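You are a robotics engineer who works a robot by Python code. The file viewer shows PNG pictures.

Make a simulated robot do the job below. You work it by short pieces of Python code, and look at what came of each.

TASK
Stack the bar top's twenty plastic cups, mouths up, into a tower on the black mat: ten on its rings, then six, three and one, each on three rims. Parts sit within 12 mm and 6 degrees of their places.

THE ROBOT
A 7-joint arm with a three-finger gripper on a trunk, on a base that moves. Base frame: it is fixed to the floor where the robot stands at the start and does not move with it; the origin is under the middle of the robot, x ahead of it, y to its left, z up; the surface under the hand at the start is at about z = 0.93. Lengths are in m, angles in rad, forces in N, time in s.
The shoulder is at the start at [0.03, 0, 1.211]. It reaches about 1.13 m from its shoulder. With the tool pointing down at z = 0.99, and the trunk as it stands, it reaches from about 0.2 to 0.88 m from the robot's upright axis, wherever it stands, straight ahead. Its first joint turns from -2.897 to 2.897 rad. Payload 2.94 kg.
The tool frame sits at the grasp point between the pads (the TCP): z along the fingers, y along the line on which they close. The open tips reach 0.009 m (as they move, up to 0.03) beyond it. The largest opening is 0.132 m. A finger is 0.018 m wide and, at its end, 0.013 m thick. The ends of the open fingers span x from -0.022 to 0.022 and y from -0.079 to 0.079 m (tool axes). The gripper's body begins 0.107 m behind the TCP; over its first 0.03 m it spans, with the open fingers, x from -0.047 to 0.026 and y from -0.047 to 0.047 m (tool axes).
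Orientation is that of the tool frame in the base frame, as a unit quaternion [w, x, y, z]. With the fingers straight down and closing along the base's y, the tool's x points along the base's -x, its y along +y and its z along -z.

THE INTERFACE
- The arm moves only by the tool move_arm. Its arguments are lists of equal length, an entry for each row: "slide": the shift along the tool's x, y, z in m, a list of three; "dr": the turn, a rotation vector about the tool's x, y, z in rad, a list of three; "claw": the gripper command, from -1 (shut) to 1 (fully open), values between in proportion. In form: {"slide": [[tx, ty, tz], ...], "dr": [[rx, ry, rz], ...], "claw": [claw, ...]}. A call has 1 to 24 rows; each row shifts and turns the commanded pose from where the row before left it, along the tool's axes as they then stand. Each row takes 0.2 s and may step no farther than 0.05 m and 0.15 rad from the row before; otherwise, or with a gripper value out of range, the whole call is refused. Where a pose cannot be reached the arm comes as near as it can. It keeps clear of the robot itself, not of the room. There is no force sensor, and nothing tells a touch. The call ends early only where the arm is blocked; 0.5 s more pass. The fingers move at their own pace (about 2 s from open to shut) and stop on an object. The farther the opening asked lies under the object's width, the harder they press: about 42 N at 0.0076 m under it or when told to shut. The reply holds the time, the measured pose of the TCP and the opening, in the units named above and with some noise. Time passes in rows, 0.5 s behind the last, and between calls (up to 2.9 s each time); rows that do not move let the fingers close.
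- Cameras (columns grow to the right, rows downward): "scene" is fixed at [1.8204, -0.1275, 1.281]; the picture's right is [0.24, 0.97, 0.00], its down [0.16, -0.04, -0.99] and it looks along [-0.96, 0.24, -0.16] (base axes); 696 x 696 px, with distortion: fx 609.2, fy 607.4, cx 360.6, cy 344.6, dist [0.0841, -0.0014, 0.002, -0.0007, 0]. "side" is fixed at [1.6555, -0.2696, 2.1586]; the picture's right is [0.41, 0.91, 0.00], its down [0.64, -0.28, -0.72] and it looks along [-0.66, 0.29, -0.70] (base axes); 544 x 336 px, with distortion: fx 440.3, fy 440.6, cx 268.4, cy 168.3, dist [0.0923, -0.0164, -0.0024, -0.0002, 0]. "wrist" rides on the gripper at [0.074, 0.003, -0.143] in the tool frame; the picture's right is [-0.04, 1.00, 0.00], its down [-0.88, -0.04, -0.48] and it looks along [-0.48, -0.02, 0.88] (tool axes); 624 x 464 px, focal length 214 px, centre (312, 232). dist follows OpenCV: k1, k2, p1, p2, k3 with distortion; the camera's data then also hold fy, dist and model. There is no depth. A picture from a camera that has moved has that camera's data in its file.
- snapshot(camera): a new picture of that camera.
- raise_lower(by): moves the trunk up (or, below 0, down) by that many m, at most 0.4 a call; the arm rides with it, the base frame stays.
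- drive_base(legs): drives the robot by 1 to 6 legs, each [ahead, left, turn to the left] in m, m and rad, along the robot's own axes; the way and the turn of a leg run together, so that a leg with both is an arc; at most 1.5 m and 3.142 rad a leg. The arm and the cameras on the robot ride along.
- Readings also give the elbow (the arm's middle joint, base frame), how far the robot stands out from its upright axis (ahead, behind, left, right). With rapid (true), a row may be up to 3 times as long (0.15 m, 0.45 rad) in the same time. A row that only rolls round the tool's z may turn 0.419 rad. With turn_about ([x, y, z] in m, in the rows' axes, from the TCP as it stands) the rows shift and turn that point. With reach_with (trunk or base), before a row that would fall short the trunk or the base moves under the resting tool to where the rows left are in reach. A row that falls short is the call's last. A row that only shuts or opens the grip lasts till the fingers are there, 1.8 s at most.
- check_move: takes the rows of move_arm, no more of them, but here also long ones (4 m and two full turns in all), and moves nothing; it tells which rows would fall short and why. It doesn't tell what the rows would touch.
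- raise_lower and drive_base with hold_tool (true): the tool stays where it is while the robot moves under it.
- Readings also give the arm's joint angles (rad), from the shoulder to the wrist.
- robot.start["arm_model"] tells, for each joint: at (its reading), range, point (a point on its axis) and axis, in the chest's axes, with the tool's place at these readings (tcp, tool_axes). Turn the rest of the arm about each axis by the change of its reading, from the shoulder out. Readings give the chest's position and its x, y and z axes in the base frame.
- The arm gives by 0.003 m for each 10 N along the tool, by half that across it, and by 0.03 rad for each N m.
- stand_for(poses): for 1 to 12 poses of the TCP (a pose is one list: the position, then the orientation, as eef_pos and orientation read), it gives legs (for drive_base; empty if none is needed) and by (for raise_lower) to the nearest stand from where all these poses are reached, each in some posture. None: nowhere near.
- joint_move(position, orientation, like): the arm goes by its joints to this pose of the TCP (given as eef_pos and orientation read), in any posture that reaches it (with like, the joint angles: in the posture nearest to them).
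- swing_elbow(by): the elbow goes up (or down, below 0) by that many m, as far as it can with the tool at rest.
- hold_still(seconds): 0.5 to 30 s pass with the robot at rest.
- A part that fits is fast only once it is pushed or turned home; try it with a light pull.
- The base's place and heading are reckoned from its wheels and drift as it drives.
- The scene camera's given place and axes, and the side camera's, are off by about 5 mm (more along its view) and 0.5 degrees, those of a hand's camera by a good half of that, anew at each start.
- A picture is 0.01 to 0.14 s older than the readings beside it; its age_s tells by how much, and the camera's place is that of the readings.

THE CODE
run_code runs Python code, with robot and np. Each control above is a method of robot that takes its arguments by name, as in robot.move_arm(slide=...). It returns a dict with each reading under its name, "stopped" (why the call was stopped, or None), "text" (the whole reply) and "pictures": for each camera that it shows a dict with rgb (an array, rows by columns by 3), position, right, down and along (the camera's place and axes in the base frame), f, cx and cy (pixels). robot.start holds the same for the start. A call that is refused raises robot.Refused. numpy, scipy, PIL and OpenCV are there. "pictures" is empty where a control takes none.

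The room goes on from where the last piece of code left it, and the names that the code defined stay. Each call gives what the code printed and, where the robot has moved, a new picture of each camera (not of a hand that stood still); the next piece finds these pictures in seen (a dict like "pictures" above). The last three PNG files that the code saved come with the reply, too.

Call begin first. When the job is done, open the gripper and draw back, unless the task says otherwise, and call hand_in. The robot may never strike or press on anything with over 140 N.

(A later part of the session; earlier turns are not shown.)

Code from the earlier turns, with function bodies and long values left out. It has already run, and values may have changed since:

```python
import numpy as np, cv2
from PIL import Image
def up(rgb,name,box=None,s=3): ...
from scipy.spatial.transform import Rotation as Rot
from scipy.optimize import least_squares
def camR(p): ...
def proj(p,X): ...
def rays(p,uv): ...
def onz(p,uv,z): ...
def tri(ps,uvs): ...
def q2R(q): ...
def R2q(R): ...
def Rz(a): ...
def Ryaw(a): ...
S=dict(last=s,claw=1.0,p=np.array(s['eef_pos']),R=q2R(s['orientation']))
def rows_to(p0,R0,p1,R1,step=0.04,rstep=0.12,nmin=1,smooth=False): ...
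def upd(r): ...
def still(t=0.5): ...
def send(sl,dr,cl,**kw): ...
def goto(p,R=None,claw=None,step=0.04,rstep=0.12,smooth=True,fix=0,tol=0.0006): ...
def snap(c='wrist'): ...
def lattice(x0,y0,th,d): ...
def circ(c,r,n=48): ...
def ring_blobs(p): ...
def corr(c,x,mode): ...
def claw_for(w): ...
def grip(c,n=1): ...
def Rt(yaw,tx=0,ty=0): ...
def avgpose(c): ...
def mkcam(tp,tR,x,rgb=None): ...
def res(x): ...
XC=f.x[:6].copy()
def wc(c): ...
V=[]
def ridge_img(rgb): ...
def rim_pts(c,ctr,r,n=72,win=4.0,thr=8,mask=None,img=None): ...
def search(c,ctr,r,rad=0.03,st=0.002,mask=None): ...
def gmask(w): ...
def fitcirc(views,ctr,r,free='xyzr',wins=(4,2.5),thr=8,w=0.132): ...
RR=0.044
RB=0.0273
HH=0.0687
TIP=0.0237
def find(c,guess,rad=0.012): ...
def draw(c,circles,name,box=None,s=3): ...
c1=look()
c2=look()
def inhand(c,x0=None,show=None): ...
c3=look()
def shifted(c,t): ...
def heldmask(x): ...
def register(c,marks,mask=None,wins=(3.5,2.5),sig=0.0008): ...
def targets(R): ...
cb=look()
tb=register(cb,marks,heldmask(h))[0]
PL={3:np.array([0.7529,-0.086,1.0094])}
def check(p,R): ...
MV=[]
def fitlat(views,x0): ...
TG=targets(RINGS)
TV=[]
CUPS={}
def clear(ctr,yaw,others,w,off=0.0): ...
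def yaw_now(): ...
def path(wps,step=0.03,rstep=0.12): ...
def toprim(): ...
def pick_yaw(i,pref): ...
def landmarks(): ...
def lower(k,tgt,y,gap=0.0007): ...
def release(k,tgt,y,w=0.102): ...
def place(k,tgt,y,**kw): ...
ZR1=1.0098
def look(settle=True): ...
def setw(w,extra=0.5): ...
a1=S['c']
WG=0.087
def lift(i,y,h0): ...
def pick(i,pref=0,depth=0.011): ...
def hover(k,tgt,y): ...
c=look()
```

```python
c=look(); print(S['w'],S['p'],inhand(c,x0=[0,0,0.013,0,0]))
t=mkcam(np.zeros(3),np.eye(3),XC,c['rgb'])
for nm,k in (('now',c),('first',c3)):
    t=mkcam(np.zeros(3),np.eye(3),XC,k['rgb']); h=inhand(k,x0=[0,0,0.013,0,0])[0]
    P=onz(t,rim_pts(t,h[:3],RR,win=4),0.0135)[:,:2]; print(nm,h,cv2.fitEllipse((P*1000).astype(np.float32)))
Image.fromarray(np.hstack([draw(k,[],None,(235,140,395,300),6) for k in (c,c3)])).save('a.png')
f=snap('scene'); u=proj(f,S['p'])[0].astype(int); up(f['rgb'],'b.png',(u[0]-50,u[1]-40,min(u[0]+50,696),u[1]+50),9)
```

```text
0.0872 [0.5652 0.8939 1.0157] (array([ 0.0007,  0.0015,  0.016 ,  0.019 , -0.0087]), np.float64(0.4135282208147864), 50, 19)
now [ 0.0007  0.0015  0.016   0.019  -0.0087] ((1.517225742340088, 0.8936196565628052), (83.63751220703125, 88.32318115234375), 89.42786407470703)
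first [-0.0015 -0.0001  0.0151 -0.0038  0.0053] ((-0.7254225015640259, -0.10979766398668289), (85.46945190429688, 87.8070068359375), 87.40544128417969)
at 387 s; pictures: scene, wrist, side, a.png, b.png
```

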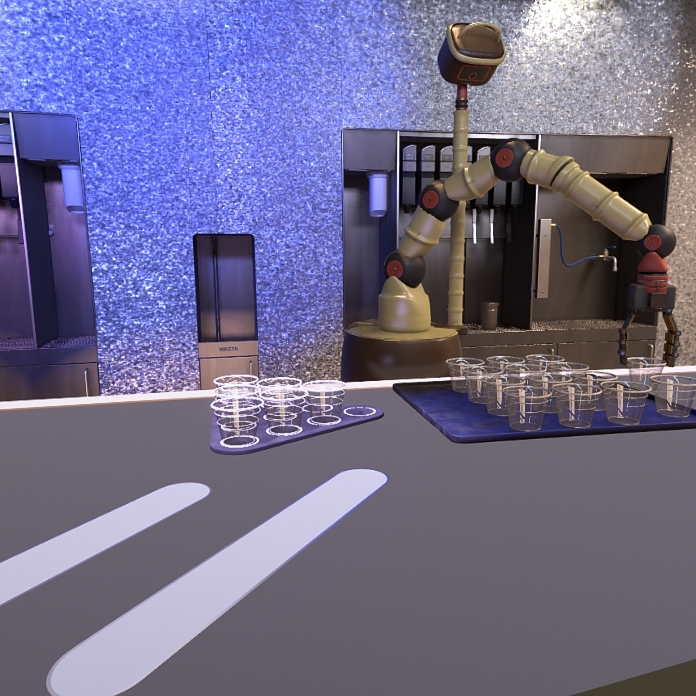

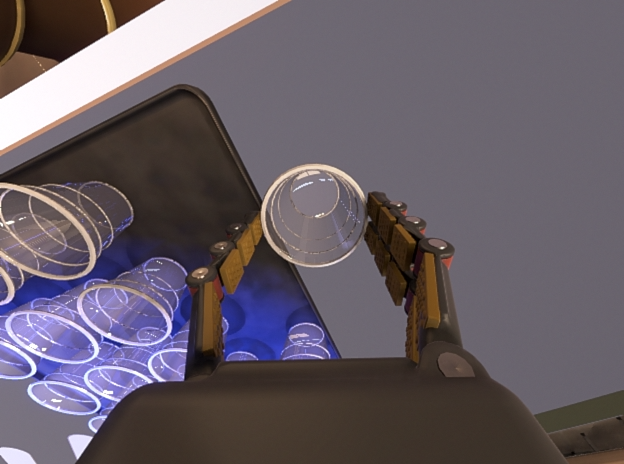

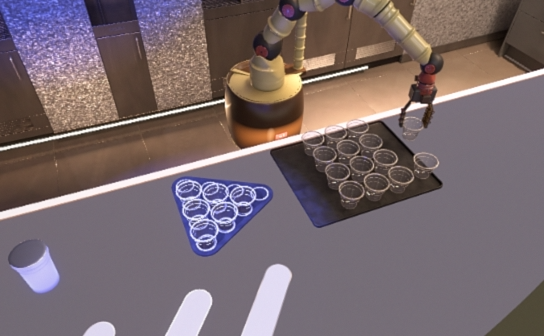

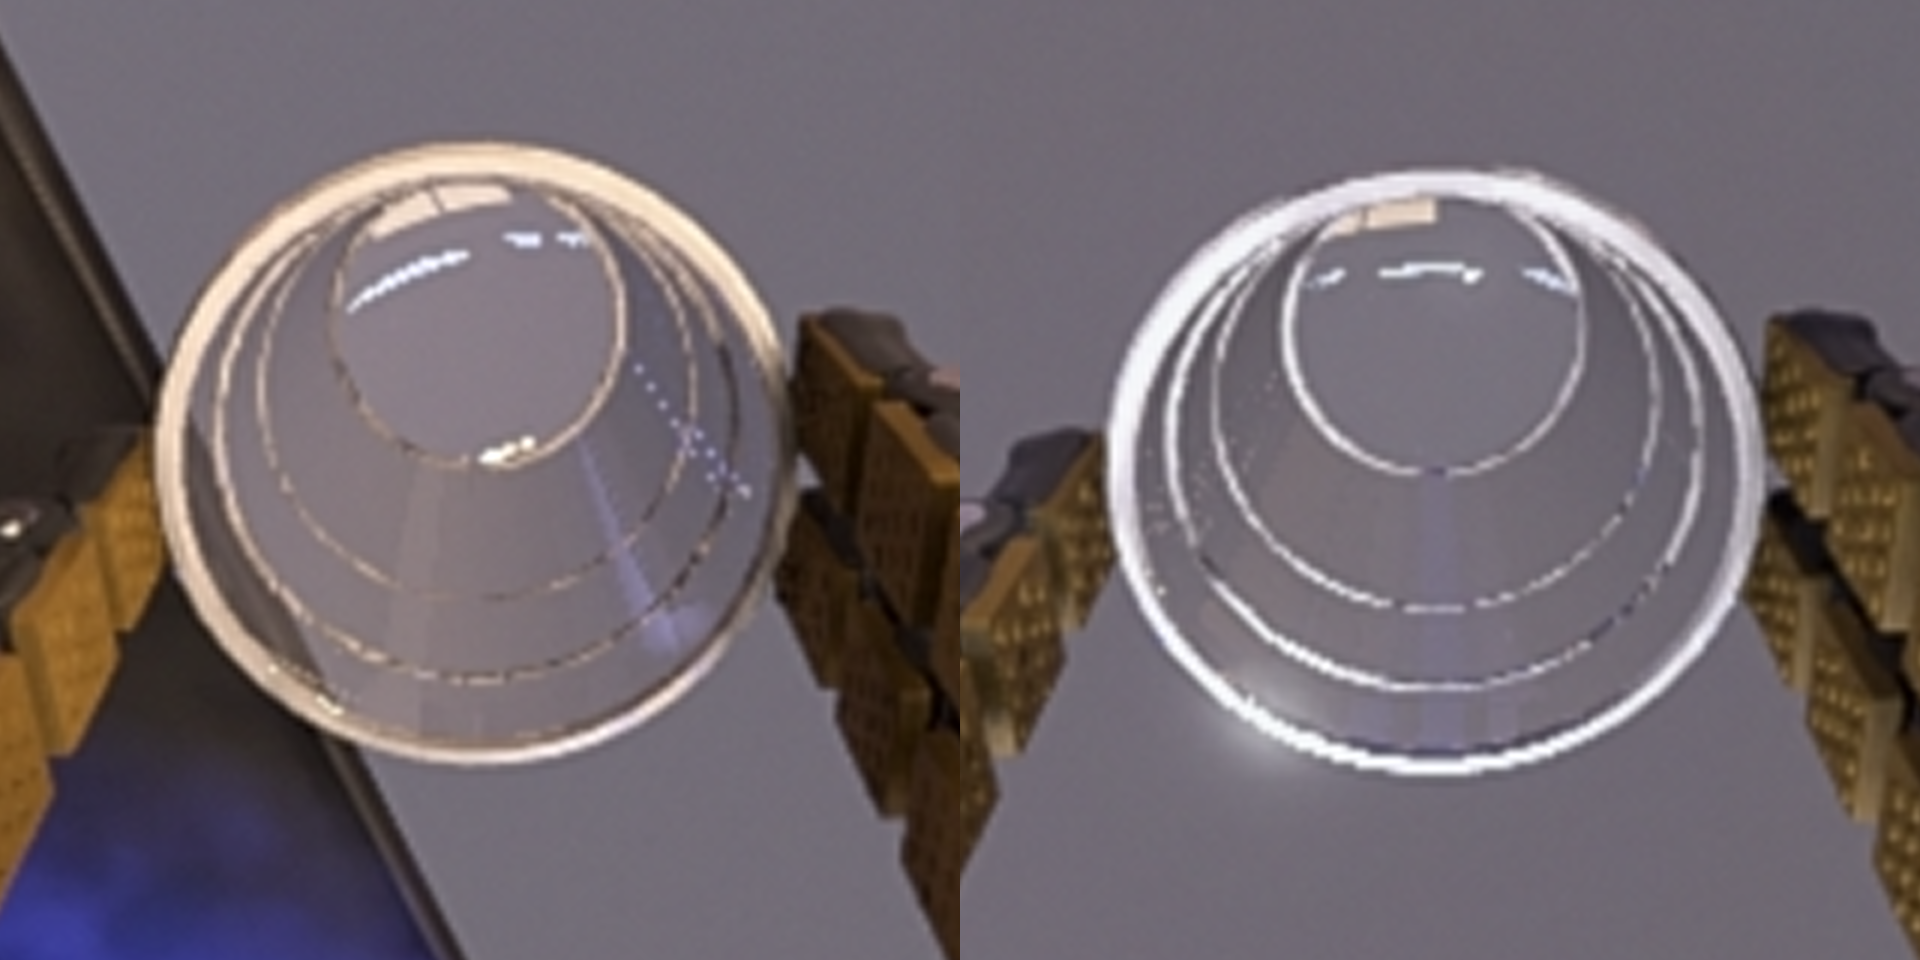

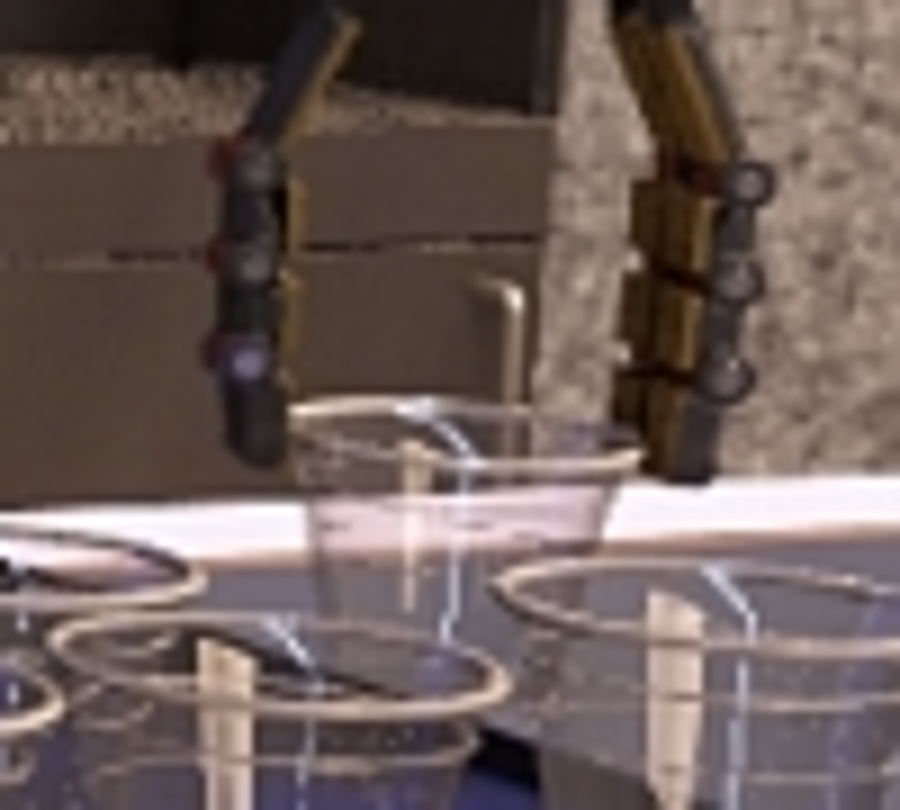

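```python
def inhand(c,x0=None,show=None,full=False):
    """rim (an ellipse, squeezed along y) + base circle of the held cup, tool frame"""
    t=mkcam(np.zeros(3),np.eye(3),XC,c['rgb']); m=gmask(c['w'])
    g=t['ri']=ridge_img(c['rgb']); o0=max(0,(0.092-c['w'])/2)
    x=np.r_[[0,0,0.013,0,0.] if x0 is None else x0[:5],o0]
    def frame(x):
        R=Rot.from_rotvec([x[3],x[4],0]).as_matrix(); q=dict(t); q['position']=R.T@(t['position']-x[:3]); q['right'],q['down'],q['along']=camR(t)@R; return q
    for win in (4,3,2):
        q=frame(x); pr=rim_pts(q,(0,0,0),RR-x[5]*0.3,win=max(win,3),mask=m); pb=rim_pts(q,(0,0,HH),RB,n=48,win=min(win,3),thr=5,mask=m)
        if len(pb): pb=pb[onz(q,pb,HH)[:,0]<0.016]
        if len(pr)<8: return x[:5],9,len(pr),len(pb)
        def res(x):
            q=frame(x); P=onz(q,pr,0)[:,:2]; r=np.linalg.norm(P,axis=1); s2=(P[:,1]/r)**2
            o=[(r-(RR-x[5]*s2+KX*x[5]*(1-s2)))*1000,x[3:5]*10,[(x[5]-o0)*1000]]
            if len(pb): o.append((np.linalg.norm(onz(q,pb,HH)[:,:2],axis=1)-RB)*1000)
            return np.concatenate(o)
        f=least_squares(res,x,x_scale=[.001,.001,.001,.01,.01,.001],loss='cauchy',f_scale=0.5); x=f.x
    S['oval']=x[5]
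    return x[:5],np.median(np.abs(f.fun)),len(pr),len(pb)
for KX in (0,0.5,0.9):
    for k in (c1,c2,c3,c): print(KX,inhand(k),round(S['oval']*1000,2))
KX=0.5
c4=c
path([(S['p']+[0,0,0.008],-20,0.004)])
for i in range(3):
    still(1.0); c=look(); print(S['w'],S['p'],inhand(c),S['oval'])
Image.fromarray(np.hstack([draw(k,[],None,(235,140,395,300),6) for k in (c4,c)])).save('a.png')
```

```text
0 (array([-0.001 ,  0.0001,  0.013 , -0.0048,  0.0054]), np.float64(0.0847513087317564), 72, 31) 0.26
0 (array([-0.0009, -0.0001,  0.0139, -0.0028,  0.0065]), np.float64(0.15171711357191142), 55, 31) 0.9
0 (array([-0.0009, -0.0001,  0.0138, -0.0043,  0.0073]), np.float64(0.14127753696975207), 55, 31) 1.02
0 (array([ 0.0017,  0.0009,  0.0133,  0.0153, -0.0052]), np.float64(0.09367509903958349), 51, 19) 2.4
0.5 (array([-0.0011,  0.0001,  0.0133, -0.0048,  0.0055]), np.float64(0.08680768384069365), 72, 31) 0.16
0.5 (array([-0.0014, -0.0001,  0.0148, -0.0028,  0.0075]), np.float64(0.11846573282604106), 55, 31) 0.72
0.5 (array([-0.0015, -0.0002,  0.0149, -0.0042,  0.0085]), np.float64(0.12090980412510915), 55, 31) 0.83
0.5 (array([0.0003, 0.0008, 0.0158, 0.01  , 0.0034]), np.float64(0.1195233600602627), 51, 23) 1.79
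0.9 (array([-0.0012,  0.0001,  0.0134, -0.0048,  0.0055]), np.float64(0.0878920462386891), 72, 31) 0.12
0.9 (array([-0.0017, -0.0001,  0.0153, -0.0029,  0.008 ]), np.float64(0.1158466493322019), 55, 31) 0.59
0.9 (array([-0.0018, -0.0002,  0.0155, -0.0044,  0.0089]), np.float64(0.10944810413327823), 54, 31) 0.68
0.9 (array([-0.0003,  0.0008,  0.0169,  0.0072,  0.0112]), np.float64(0.12716792121170162), 47, 23) 1.52
0.0872 [0.566  0.8941 1.0243] (array([ 0.0002,  0.0008,  0.0162,  0.0085, -0.0012]), np.float64(0.11709133422812407), 51, 20) 0.0017631099642535263
0.0872 [0.566  0.8941 1.0243] (array([ 0.0002,  0.0008,  0.0163,  0.0088, -0.0034]), np.float64(0.10661367572742733), 51, 22) 0.0017188629732774073
0.0872 [0.566  0.8941 1.0243] (array([ 0.0002,  0.0008,  0.0163,  0.009 , -0.0034]), np.float64(0.10689538848651647), 51, 21) 0.0017291073668408003
at 393 s; pictures: scene, wrist, side, a.png
```

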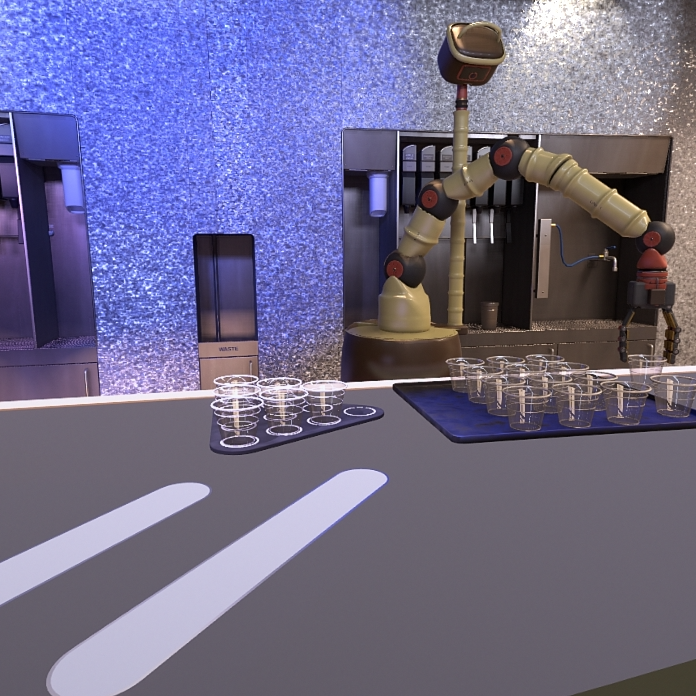

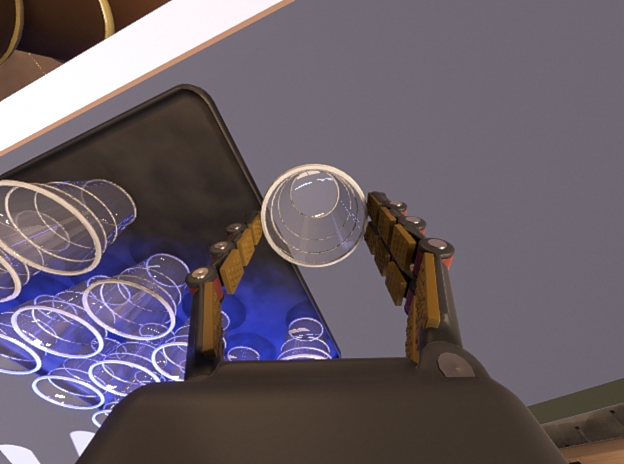

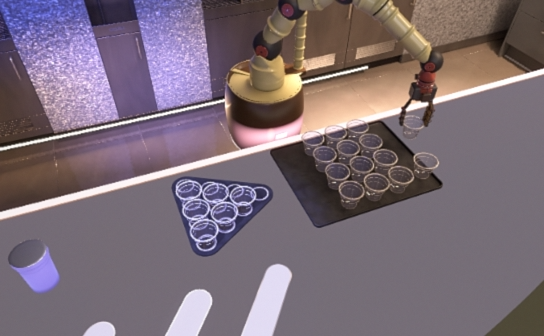

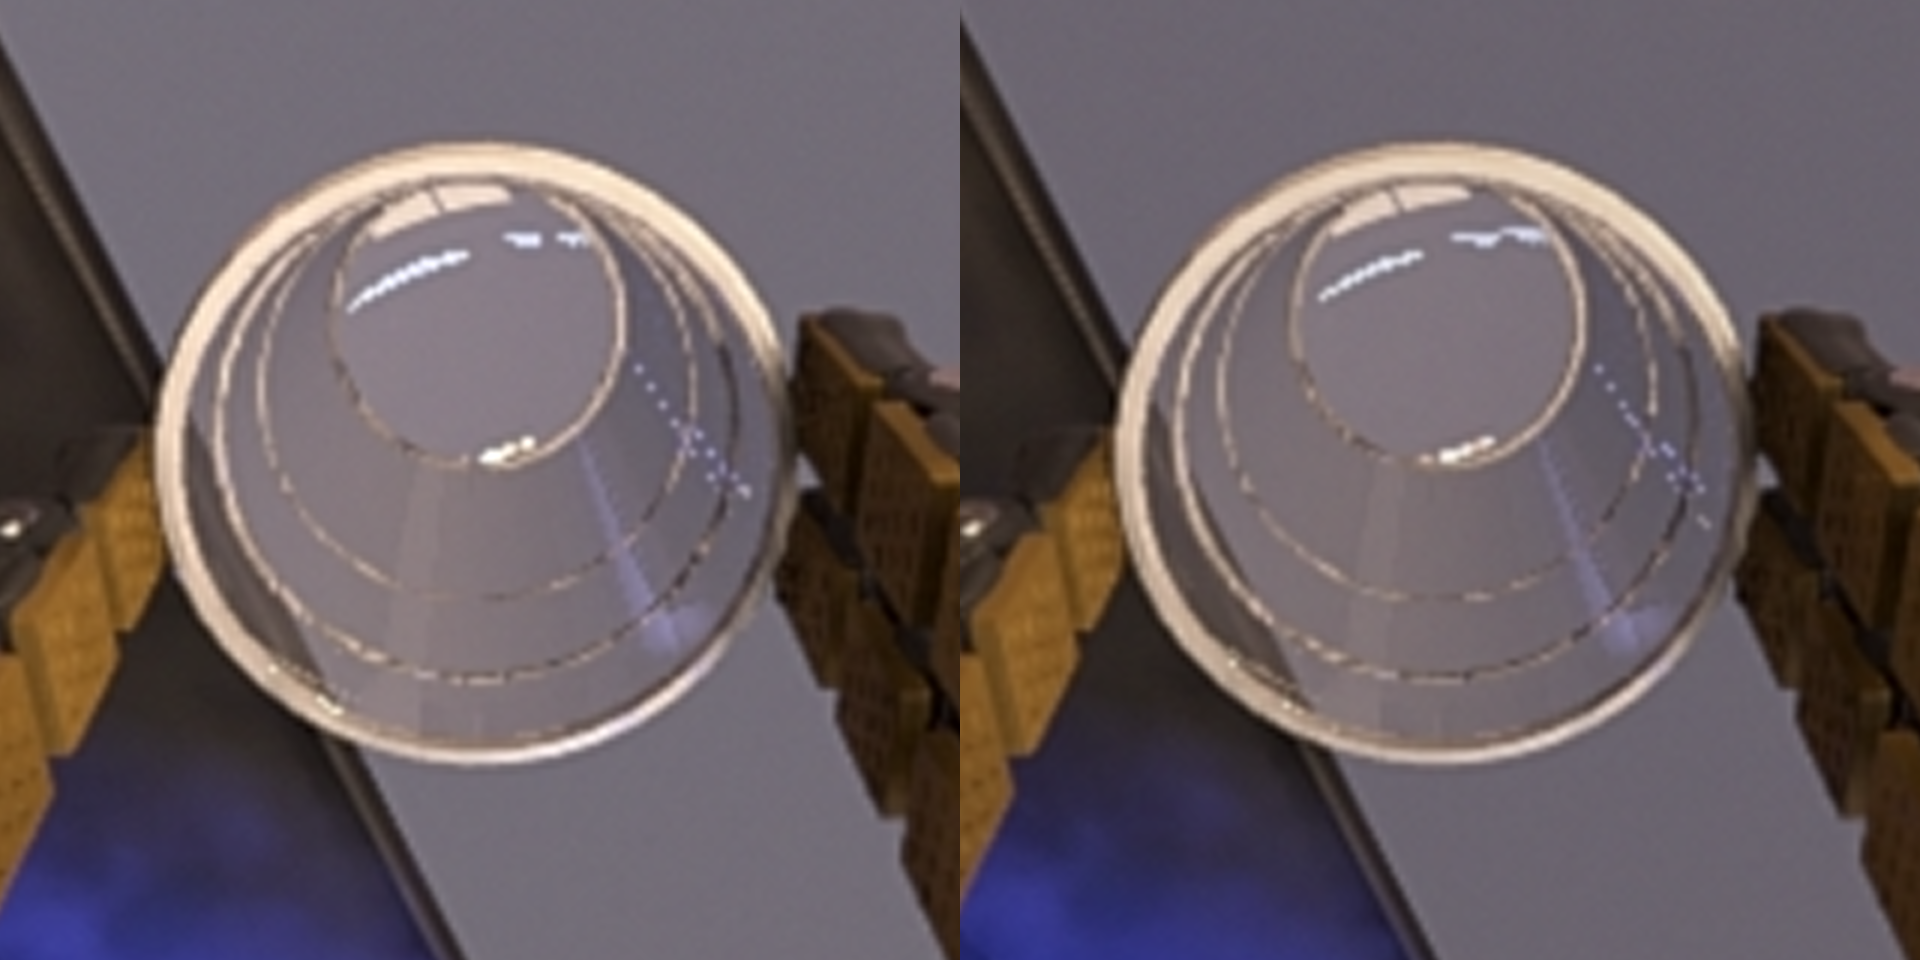

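```python
KX=0.0
def lift(i,y,h0):
    w=S['w']; assert 0.0855<w<0.090,w
    path([(S['p']+[0,0,0.008],y,0.004)]); c=look(); h,e,a,b=inhand(c,x0=h0)
    assert e<0.5 and a>30 and abs(h[2]-h0[2])<0.004,('not held',h0,h,e,a)
    path([(S['p']+[0,0,0.092],y,0.02)]); c=look(); h,e,a,b=inhand(c,x0=h)
    print(f'pick {i} yaw {y:.0f} w {w} {S["w"]} before',h0,'held',h,round(e,2),a,b,'oval',round(S['oval']*1000,1))
    assert e<0.5 and a>30 and abs(h[2]-h0[2])<0.005 and np.abs(h[3:]).max()<0.04
    del CUPS[i]; S['h']=h; S['c']=c; return h
def hover(k,tgt,y):
    zt=max(toprim(),tgt[2]-0.07)+0.072+0.025+0.015
    path([(np.r_[S['p'][:2],max(zt,S['p'][2])],yaw_now()),(np.r_[tgt[:2],max(zt,S['p'][2])],y,0.03)])
    c=look(); h1,e,a,b=inhand(c,x0=S['h']); t,n,e2=register(c,landmarks(),heldmask(h1))
    c=look(); h3,e,a,b=inhand(c,x0=h1); t,n,e2=register(c,landmarks(),heldmask(h1)); S['p']=S['p']+t
    assert np.abs(h1[:3]-S['h'][:3]).max()<0.0045 and np.abs(t).max()<0.003 and a>35 and e<0.5,(h1,t,a,e)
    path([(tgt+[0,0,0.03]-Ryaw(y)@h3[:3],y,0.02)])
    c=look(); h2,e,a,b=inhand(c,x0=h3); t,n,e2=register(c,landmarks(),heldmask(h2)); S['p']=S['p']+t
    h=np.median([h3,h1,h2],0); print(' hover',k,'h',h,'spread',np.ptp([h1,h2,h3],axis=0),'reg',t,n,round(e2,2),'rim off',S['p']+S['R']@h[:3]-tgt); S['h']=h; S['c']=c
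    assert np.abs(t).max()<0.003 and np.abs(h[3:]).max()<0.03
h0=inhand(c)[0]
path([(S['p']+[0,0,0.092],-20,0.02)]); c=look(); h,e,a,b=inhand(c,x0=h0); print(h0,h,e,a,b); assert a>35 and abs(h[2]-h0[2])<0.003
S['h']=h; del CUPS[17]
place(4,np.r_[TG[4],ZR1],-24)
print(fitcirc([S['c']],PL[4],RR,free='xyz'))
Image.fromarray(np.hstack([draw(k,[],None,(235,140,395,300),6) for k in (S['ca'],S['cb'])])).save('a.png')
```

```text
[ 0.0016  0.0009  0.0136  0.0143 -0.0081] [ 0.0016  0.0009  0.0137  0.0125 -0.0067] 0.14195934401381796 51 24
 hover 4 h [0.0011 0.0001 0.0137 0.0013 0.0029] spread [0.0002 0.     0.0001 0.0035 0.0035] reg [ 0.0002 -0.0001 -0.0009] 7 0.23 rim off [0.0001 0.0004 0.0313]
 down 4 rim off [0.0003 0.0004 0.0009] 7 rot [-0.0012 -0.0017  0.0028]
 placed 4 [0.5163 0.0053 1.0098] off [ 0.7201 -0.6911] score 18.3 0.51 60 t 417.9
(array([0.5182, 0.0063, 1.0056, 0.044 ]), np.float64(0.6536410815804472), [72])
at 418 s; pictures: scene, wrist, side, a.png
```

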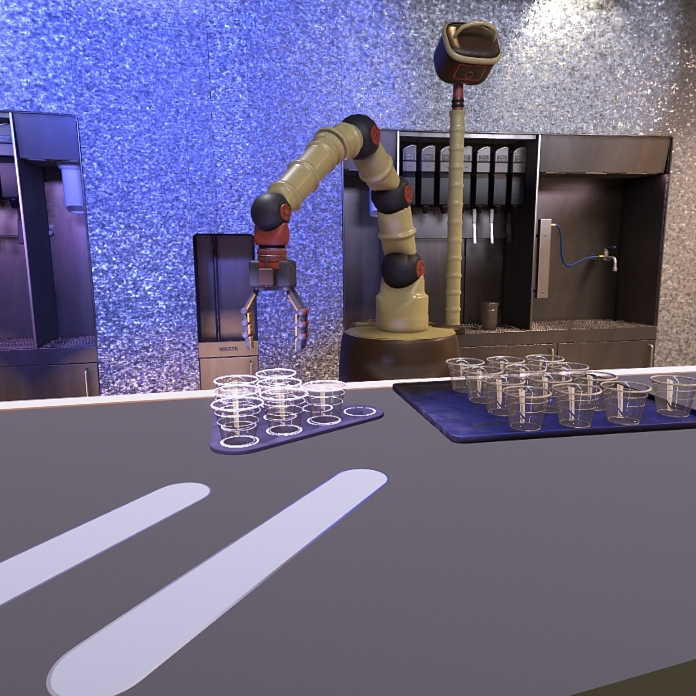

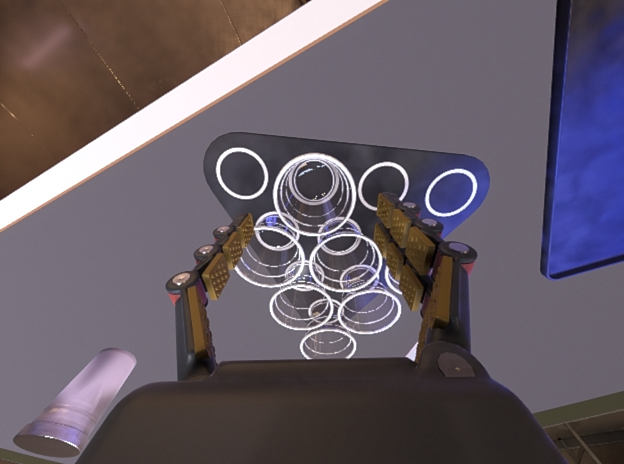

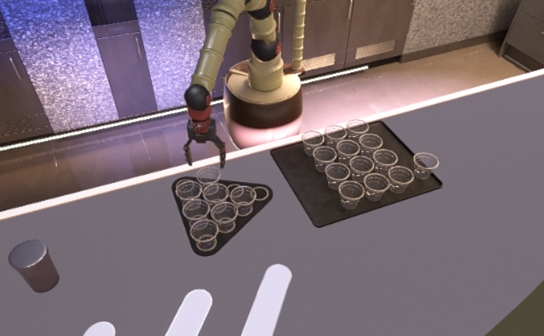

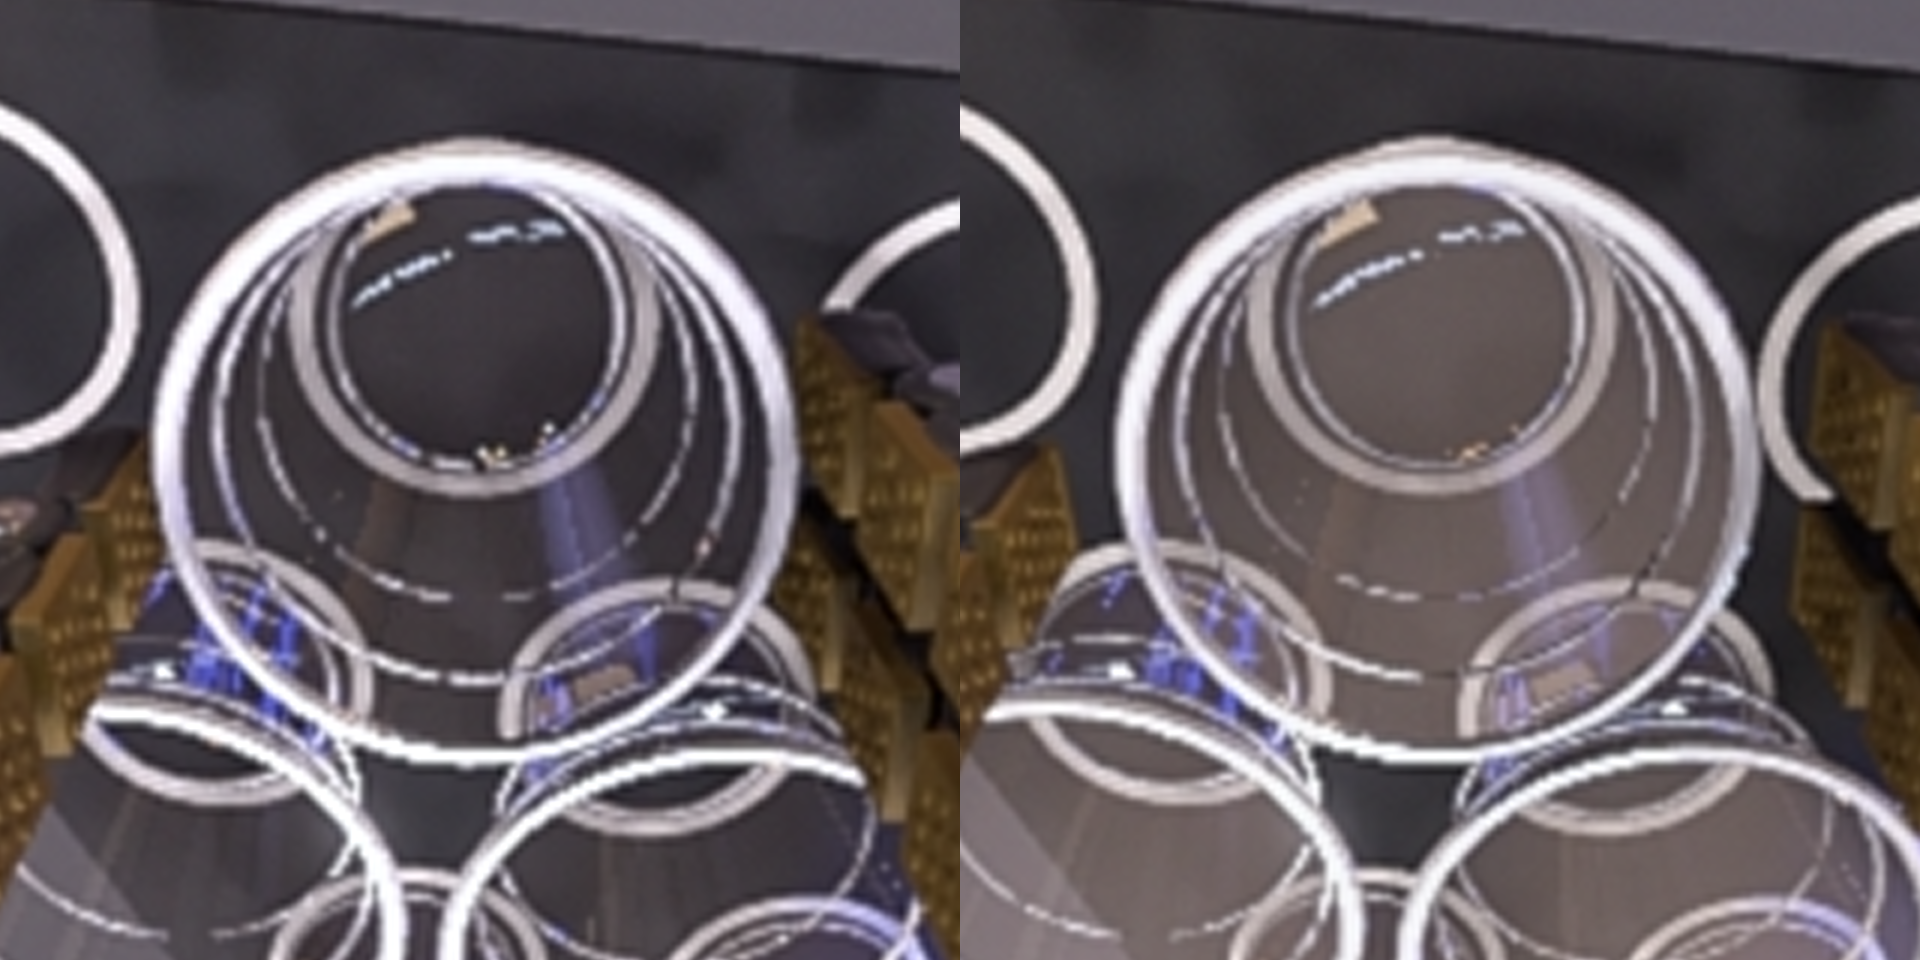

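```python
def oval(c,ctr,win=4):
    m=gmask(c.get('w') or 0.132); x=np.array([ctr[0],ctr[1],RR,0,0])
    for wv in (win,3):
        p=rim_pts(c,np.r_[x[:2],ctr[2]],RR,win=wv,mask=m)
        if len(p)<45: return None
        P=onz(c,p,ctr[2])[:,:2]
        def res(x):
            d=P-x[:2]; a=np.arctan2(d[:,1],d[:,0]); return (np.linalg.norm(d,axis=1)-x[2]-x[3]*np.cos(2*a)-x[4]*np.sin(2*a))*1000
        f=least_squares(res,x,x_scale=0.001,loss='cauchy',f_scale=0.4); x=f.x
    A=np.hypot(x[3],x[4]); return 'dmax %.1f dmin %.1f long axis %4.0f n %d e %.2f'%(2000*(x[2]+A),2000*(x[2]-A),np.degrees(np.arctan2(x[4],x[3])/2),len(p),np.median(np.abs(f.fun)))
for k in (3,4,5): print('17 before',oval(TV[k],np.array([0.5632,0.8945,1.0023])))
print('18 before',oval(TV[4],np.array([0.6137,1.0823,1.002])))
for k in (3,4,8): print('first before',oval(V[k],np.array([0.5342,-0.3043,1.0023])))
for i in (4,5,8,9,12): print('tray',i,oval(TV[0],np.r_[{4:(0.5824,0.3585),5:(0.5856,0.4622),8:(0.6864,0.355),9:(0.6891,0.459),12:(0.7902,0.352)}[i],1.0056]))
c=look(); print('4 now',oval(shifted(c,register(c,landmarks())[0]),PL[4]))
setw(0.132)
W=[]
for p,y in [((0.60,-0.03,1.10),0),((0.68,0.03,1.10),0),((0.66,-0.08,1.10),-60)]:
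    path([(np.r_[S['p'][:2],1.10],yaw_now()),(p,y)]); c=look(); c=shifted(c,register(c,landmarks())[0]); W.append(c)
for k in PL:
    for c in W:
        o=oval(c,PL[k])
        if o: print(k,o)
Image.fromarray(np.hstack([draw(k,[],None,(150,20,470,320),3) for k in W[:2]])).save('a.png')
```

```text
17 before dmax 88.0 dmin 87.8 long axis  -68 n 72 e 0.08
17 before dmax 87.9 dmin 87.8 long axis  -29 n 72 e 0.06
17 before dmax 87.8 dmin 87.7 long axis  -72 n 72 e 0.08
18 before dmax 88.0 dmin 87.8 long axis  -54 n 71 e 0.09
first before dmax 88.4 dmin 88.1 long axis   88 n 72 e 0.07
first before dmax 88.0 dmin 87.8 long axis   86 n 63 e 0.07
first before dmax 88.0 dmin 87.6 long axis   16 n 72 e 0.10
tray 4 dmax 88.8 dmin 87.9 long axis  -88 n 72 e 0.09
tray 5 dmax 87.9 dmin 87.5 long axis  -38 n 72 e 0.15
tray 8 dmax 88.2 dmin 87.4 long axis   68 n 72 e 0.10
tray 9 dmax 88.0 dmin 87.6 long axis  -62 n 72 e 0.06
tray 12 dmax 88.1 dmin 87.9 long axis   24 n 72 e 0.09
4 now dmax 88.0 dmin 83.9 long axis  -22 n 72 e 0.08
3 dmax 87.9 dmin 87.7 long axis  -20 n 72 e 0.09
3 dmax 88.0 dmin 87.5 long axis   16 n 45 e 0.11
2 dmax 87.7 dmin 87.6 long axis   80 n 72 e 0.10
2 dmax 87.8 dmin 87.5 long axis  -52 n 72 e 0.09
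2 dmax 87.8 dmin 87.8 long axis   29 n 72 e 0.08
6 dmax 87.4 dmin 86.6 long axis   88 n 72 e 0.11
6 dmax 87.9 dmin 86.9 long axis  -82 n 72 e 0.11
6 dmax 87.8 dmin 87.3 long axis  -79 n 72 e 0.10
5 dmax 88.3 dmin 87.6 long axis    8 n 72 e 0.10
5 dmax 87.8 dmin 87.5 long axis  -49 n 72 e 0.09
5 dmax 88.2 dmin 87.6 long axis  -70 n 72 e 0.09
1 dmax 88.1 dmin 87.6 long axis  -49 n 72 e 0.07
1 dmax 88.3 dmin 87.5 long axis   22 n 62 e 0.11
1 dmax 88.1 dmin 87.7 long axis   -8 n 72 e 0.09
8 dmax 87.8 dmin 87.4 long axis  -88 n 70 e 0.07
4 dmax 87.6 dmin 84.2 long axis  -22 n 72 e 0.07
at 429 s; pictures: scene, wrist, side, a.png
```

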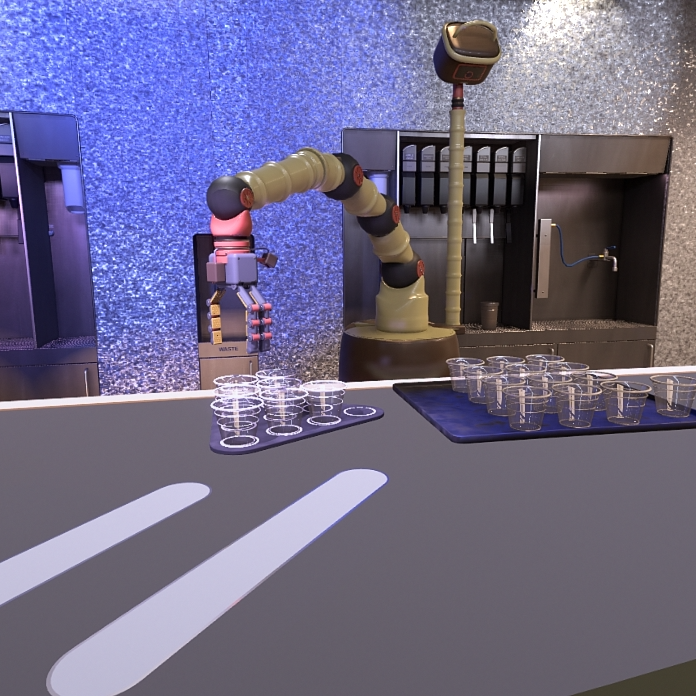

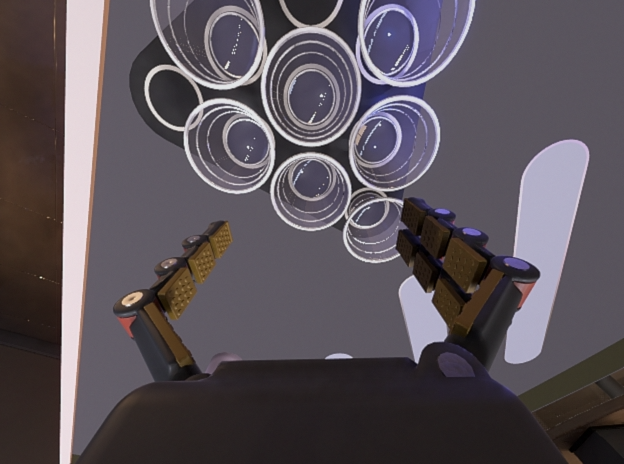

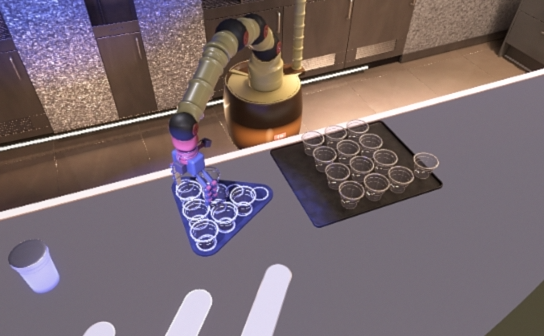

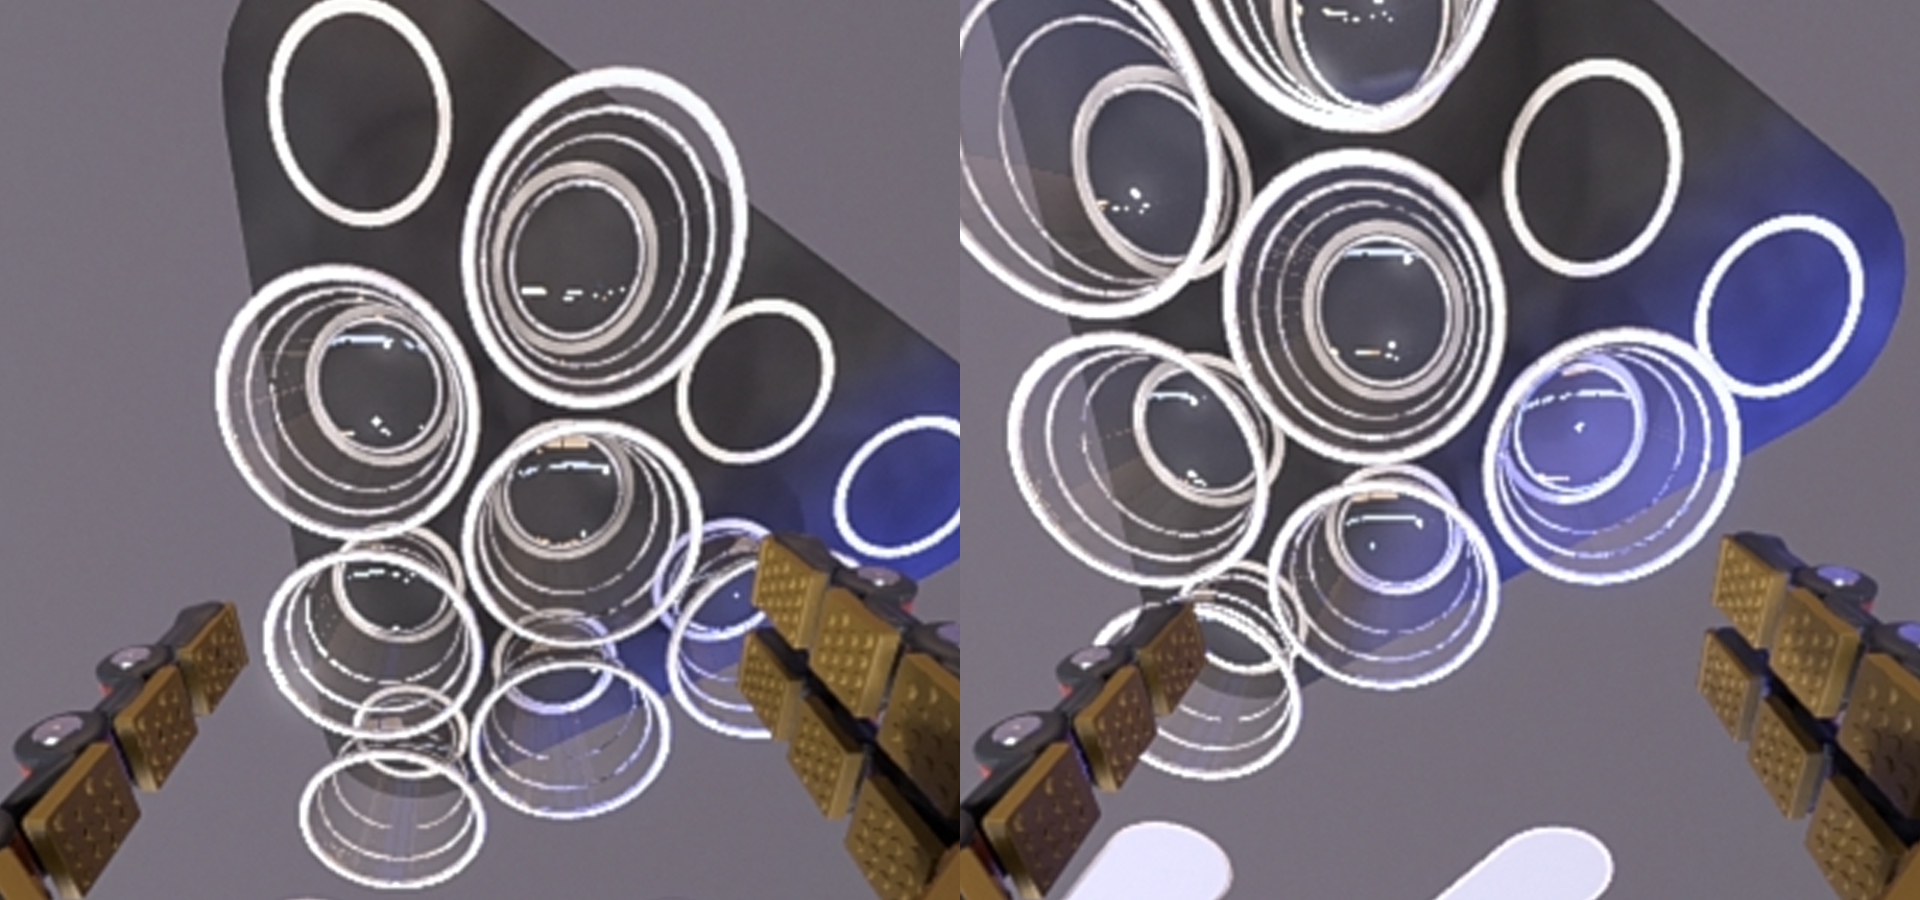

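```python
print('first cup: before',oval(c1,np.array([0.5343,-0.3034,1.0023])),'| gripped',oval(c2,np.array([0.5339,-0.3044,1.0023])))
print('first cup released',oval(shifted(cb,tb),np.array([0.753,-0.086,1.0094])),'| 25 s later',oval(MV[2],PL[3]))
print('cup 6 after release',oval(a1,PL[6]))
print('cup 4 gripped',oval(S['ca'],PL[4]),'| released',oval(S['cb'],PL[4]))
path([((0.56,0.0,1.09),0)])
for i in range(4):
    c=look(); c=shifted(c,register(c,landmarks())[0]); print(S['last']['t'],oval(c,PL[4]))
    if i<3: still(20)
_=draw(c,[],'a.png',(220,40,420,240),5)
```

```text
first cup: before dmax 88.4 dmin 88.0 long axis   24 n 72 e 0.07 | gripped dmax 87.7 dmin 85.9 long axis   -0 n 55 e 0.10
first cup released dmax 88.6 dmin 87.0 long axis    2 n 72 e 0.09 | 25 s later dmax 87.6 dmin 86.9 long axis   -8 n 72 e 0.11
cup 6 after release dmax 88.0 dmin 86.7 long axis   86 n 72 e 0.10
cup 4 gripped dmax 89.0 dmin 84.3 long axis  -21 n 53 e 0.09 | released dmax 88.2 dmin 84.3 long axis  -22 n 69 e 0.09
432.3 dmax 87.7 dmin 84.0 long axis  -21 n 72 e 0.08
452.8 dmax 87.7 dmin 84.0 long axis  -21 n 71 e 0.08
473.3 dmax 87.7 dmin 84.0 long axis  -21 n 72 e 0.08
493.8 dmax 87.7 dmin 84.0 long axis  -21 n 72 e 0.08
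at 494 s; pictures: scene, wrist, side, a.png
```

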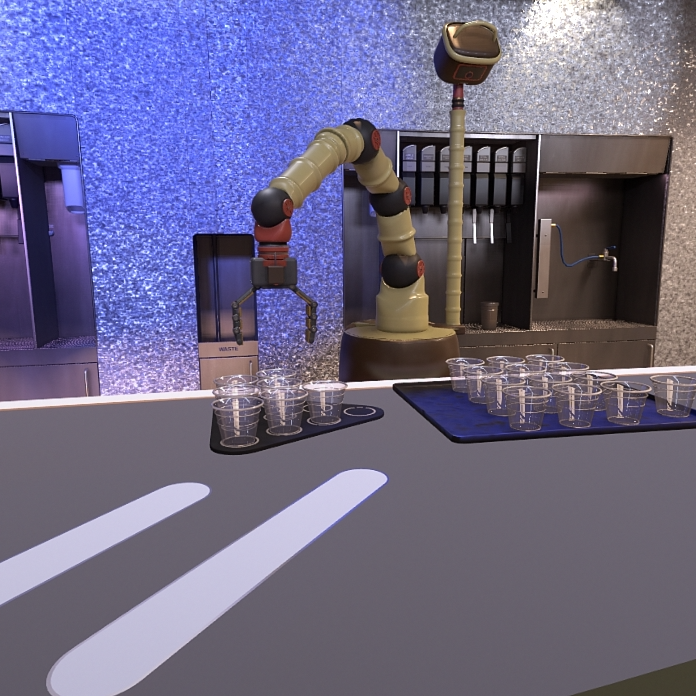

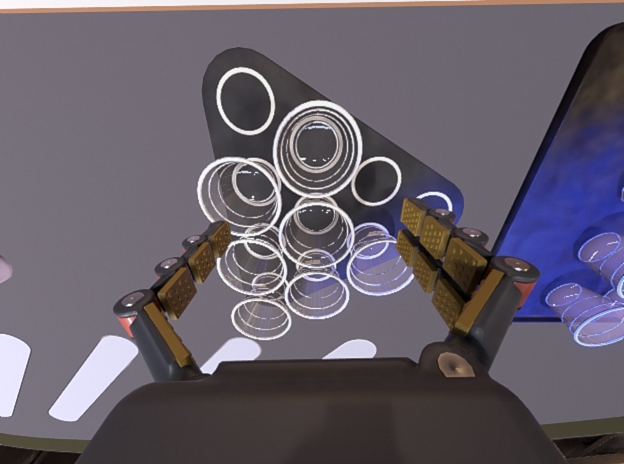

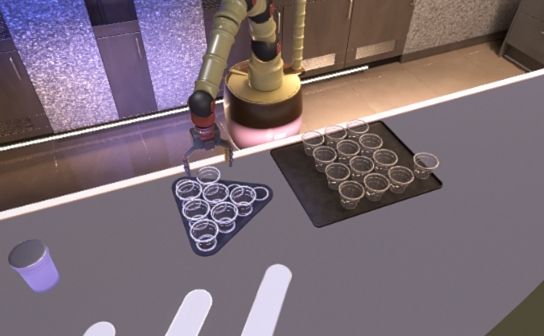

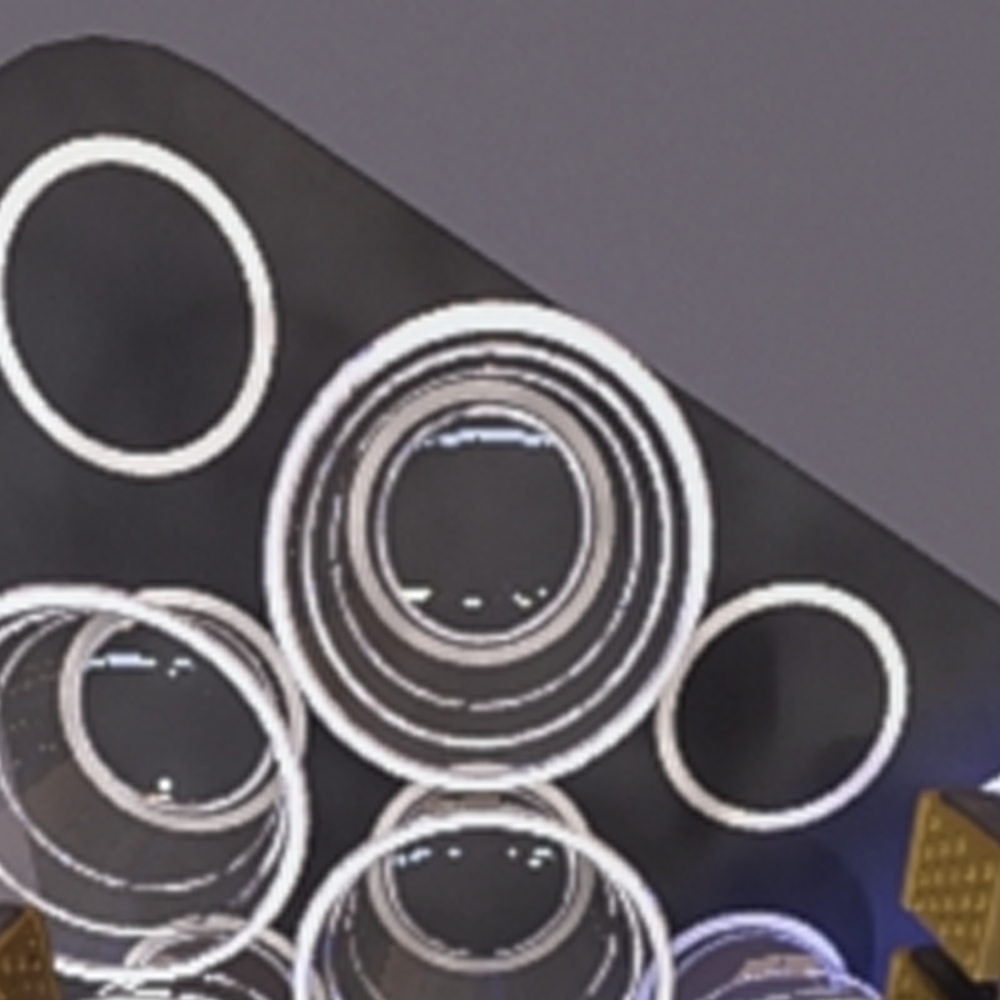

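```python
PL[4]=np.array([0.5163,0.0055,1.0098])
WG=0.0903
def approach(i,pref=0,depth=0.011):
    g=CUPS[i]; y,cl=pick_yaw(i,pref); assert cl>0.005,cl
    zt=max(toprim()+0.07,S['p'][2]) if S['p'][1]<0.3 else max(1.07,S['p'][2])
    S['claw']=claw_for(0.108)
    if S['p'][2]<zt-0.003: path([(np.r_[S['p'][:2],zt],yaw_now())])
    path([(np.r_[g[:2],zt],y,0.04),(g+[0,0,0.05],y,0.025)])
    c=look(); g1,sc,e,n=find(c,g); c=look(); g2,sc,e,n=find(c,g)
    assert 0.105<S['w']<0.111 and sc>8 and np.linalg.norm(g2-g)<0.006 and np.linalg.norm(g2-g1)<0.003,('cup not where expected',g,g1,g2,sc)
    path([(g2+[0,0,TIP-depth],y,0.012)]); c=look(); h0,e,a,b=inhand(c,x0=[0,0,TIP-depth,0,0])
    if np.hypot(*h0[:2])>0.0016:
        assert np.hypot(*h0[:2])<0.004,h0
        path([(S['p']+S['R']@np.r_[h0[:2],0],y)]); c=look(); h0,e,a,b=inhand(c,x0=[0,0,TIP-depth,0,0])
    S['c0']=c; return y,h0
def tooloval(c,h):
    t=mkcam(np.zeros(3),np.eye(3),XC,c['rgb']); t['w']=c['w']; return oval(t,h[:3])
y,h0=approach(1,0,depth=0.010); print(y,h0,tooloval(S['c0'],h0))
setw(0.0945); ca_=look(); print(S['w'],inhand(ca_,x0=h0),tooloval(ca_,h0))
setw(WG); cb_=look(); print(S['w'],inhand(cb_,x0=h0),tooloval(cb_,h0))
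path([(S['p']+[0,0,0.006],y,0.003)])
for i in range(2):
    still(1.0); c=look(); print(S['w'],S['p'],inhand(c,x0=h0),tooloval(c,h0))
Image.fromarray(np.hstack([draw(k,[],None,(245,150,385,290),4.5) for k in (ca_,cb_,c)])).save('a.png')
```

```text
48.0 [ 0.0011 -0.0005  0.0143 -0.0016  0.004 ] dmax 87.8 dmin 86.3 long axis   -4 n 70 e 0.20
0.0952 (array([ 0.0004, -0.0008,  0.0145, -0.0058,  0.0027]), np.float64(0.18842668393215245), 64, 28) dmax 87.8 dmin 86.1 long axis   -7 n 65 e 0.17
0.0903 (array([ 0.0008, -0.0003,  0.0143,  0.0037,  0.0067]), np.float64(0.17890835528109467), 55, 31) dmax 87.9 dmin 84.2 long axis   -2 n 49 e 0.08
0.0903 [0.4814 0.4668 1.0264] (array([ 0.001 , -0.0004,  0.0196, -0.0038,  0.0095]), np.float64(0.25265030688889634), 59, 27) None
0.0903 [0.4813 0.4669 1.0264] (array([ 0.001 , -0.0005,  0.0195, -0.0053,  0.0089]), np.float64(0.24606422830782126), 59, 26) None
at 512 s; pictures: scene, wrist, side, a.png
```

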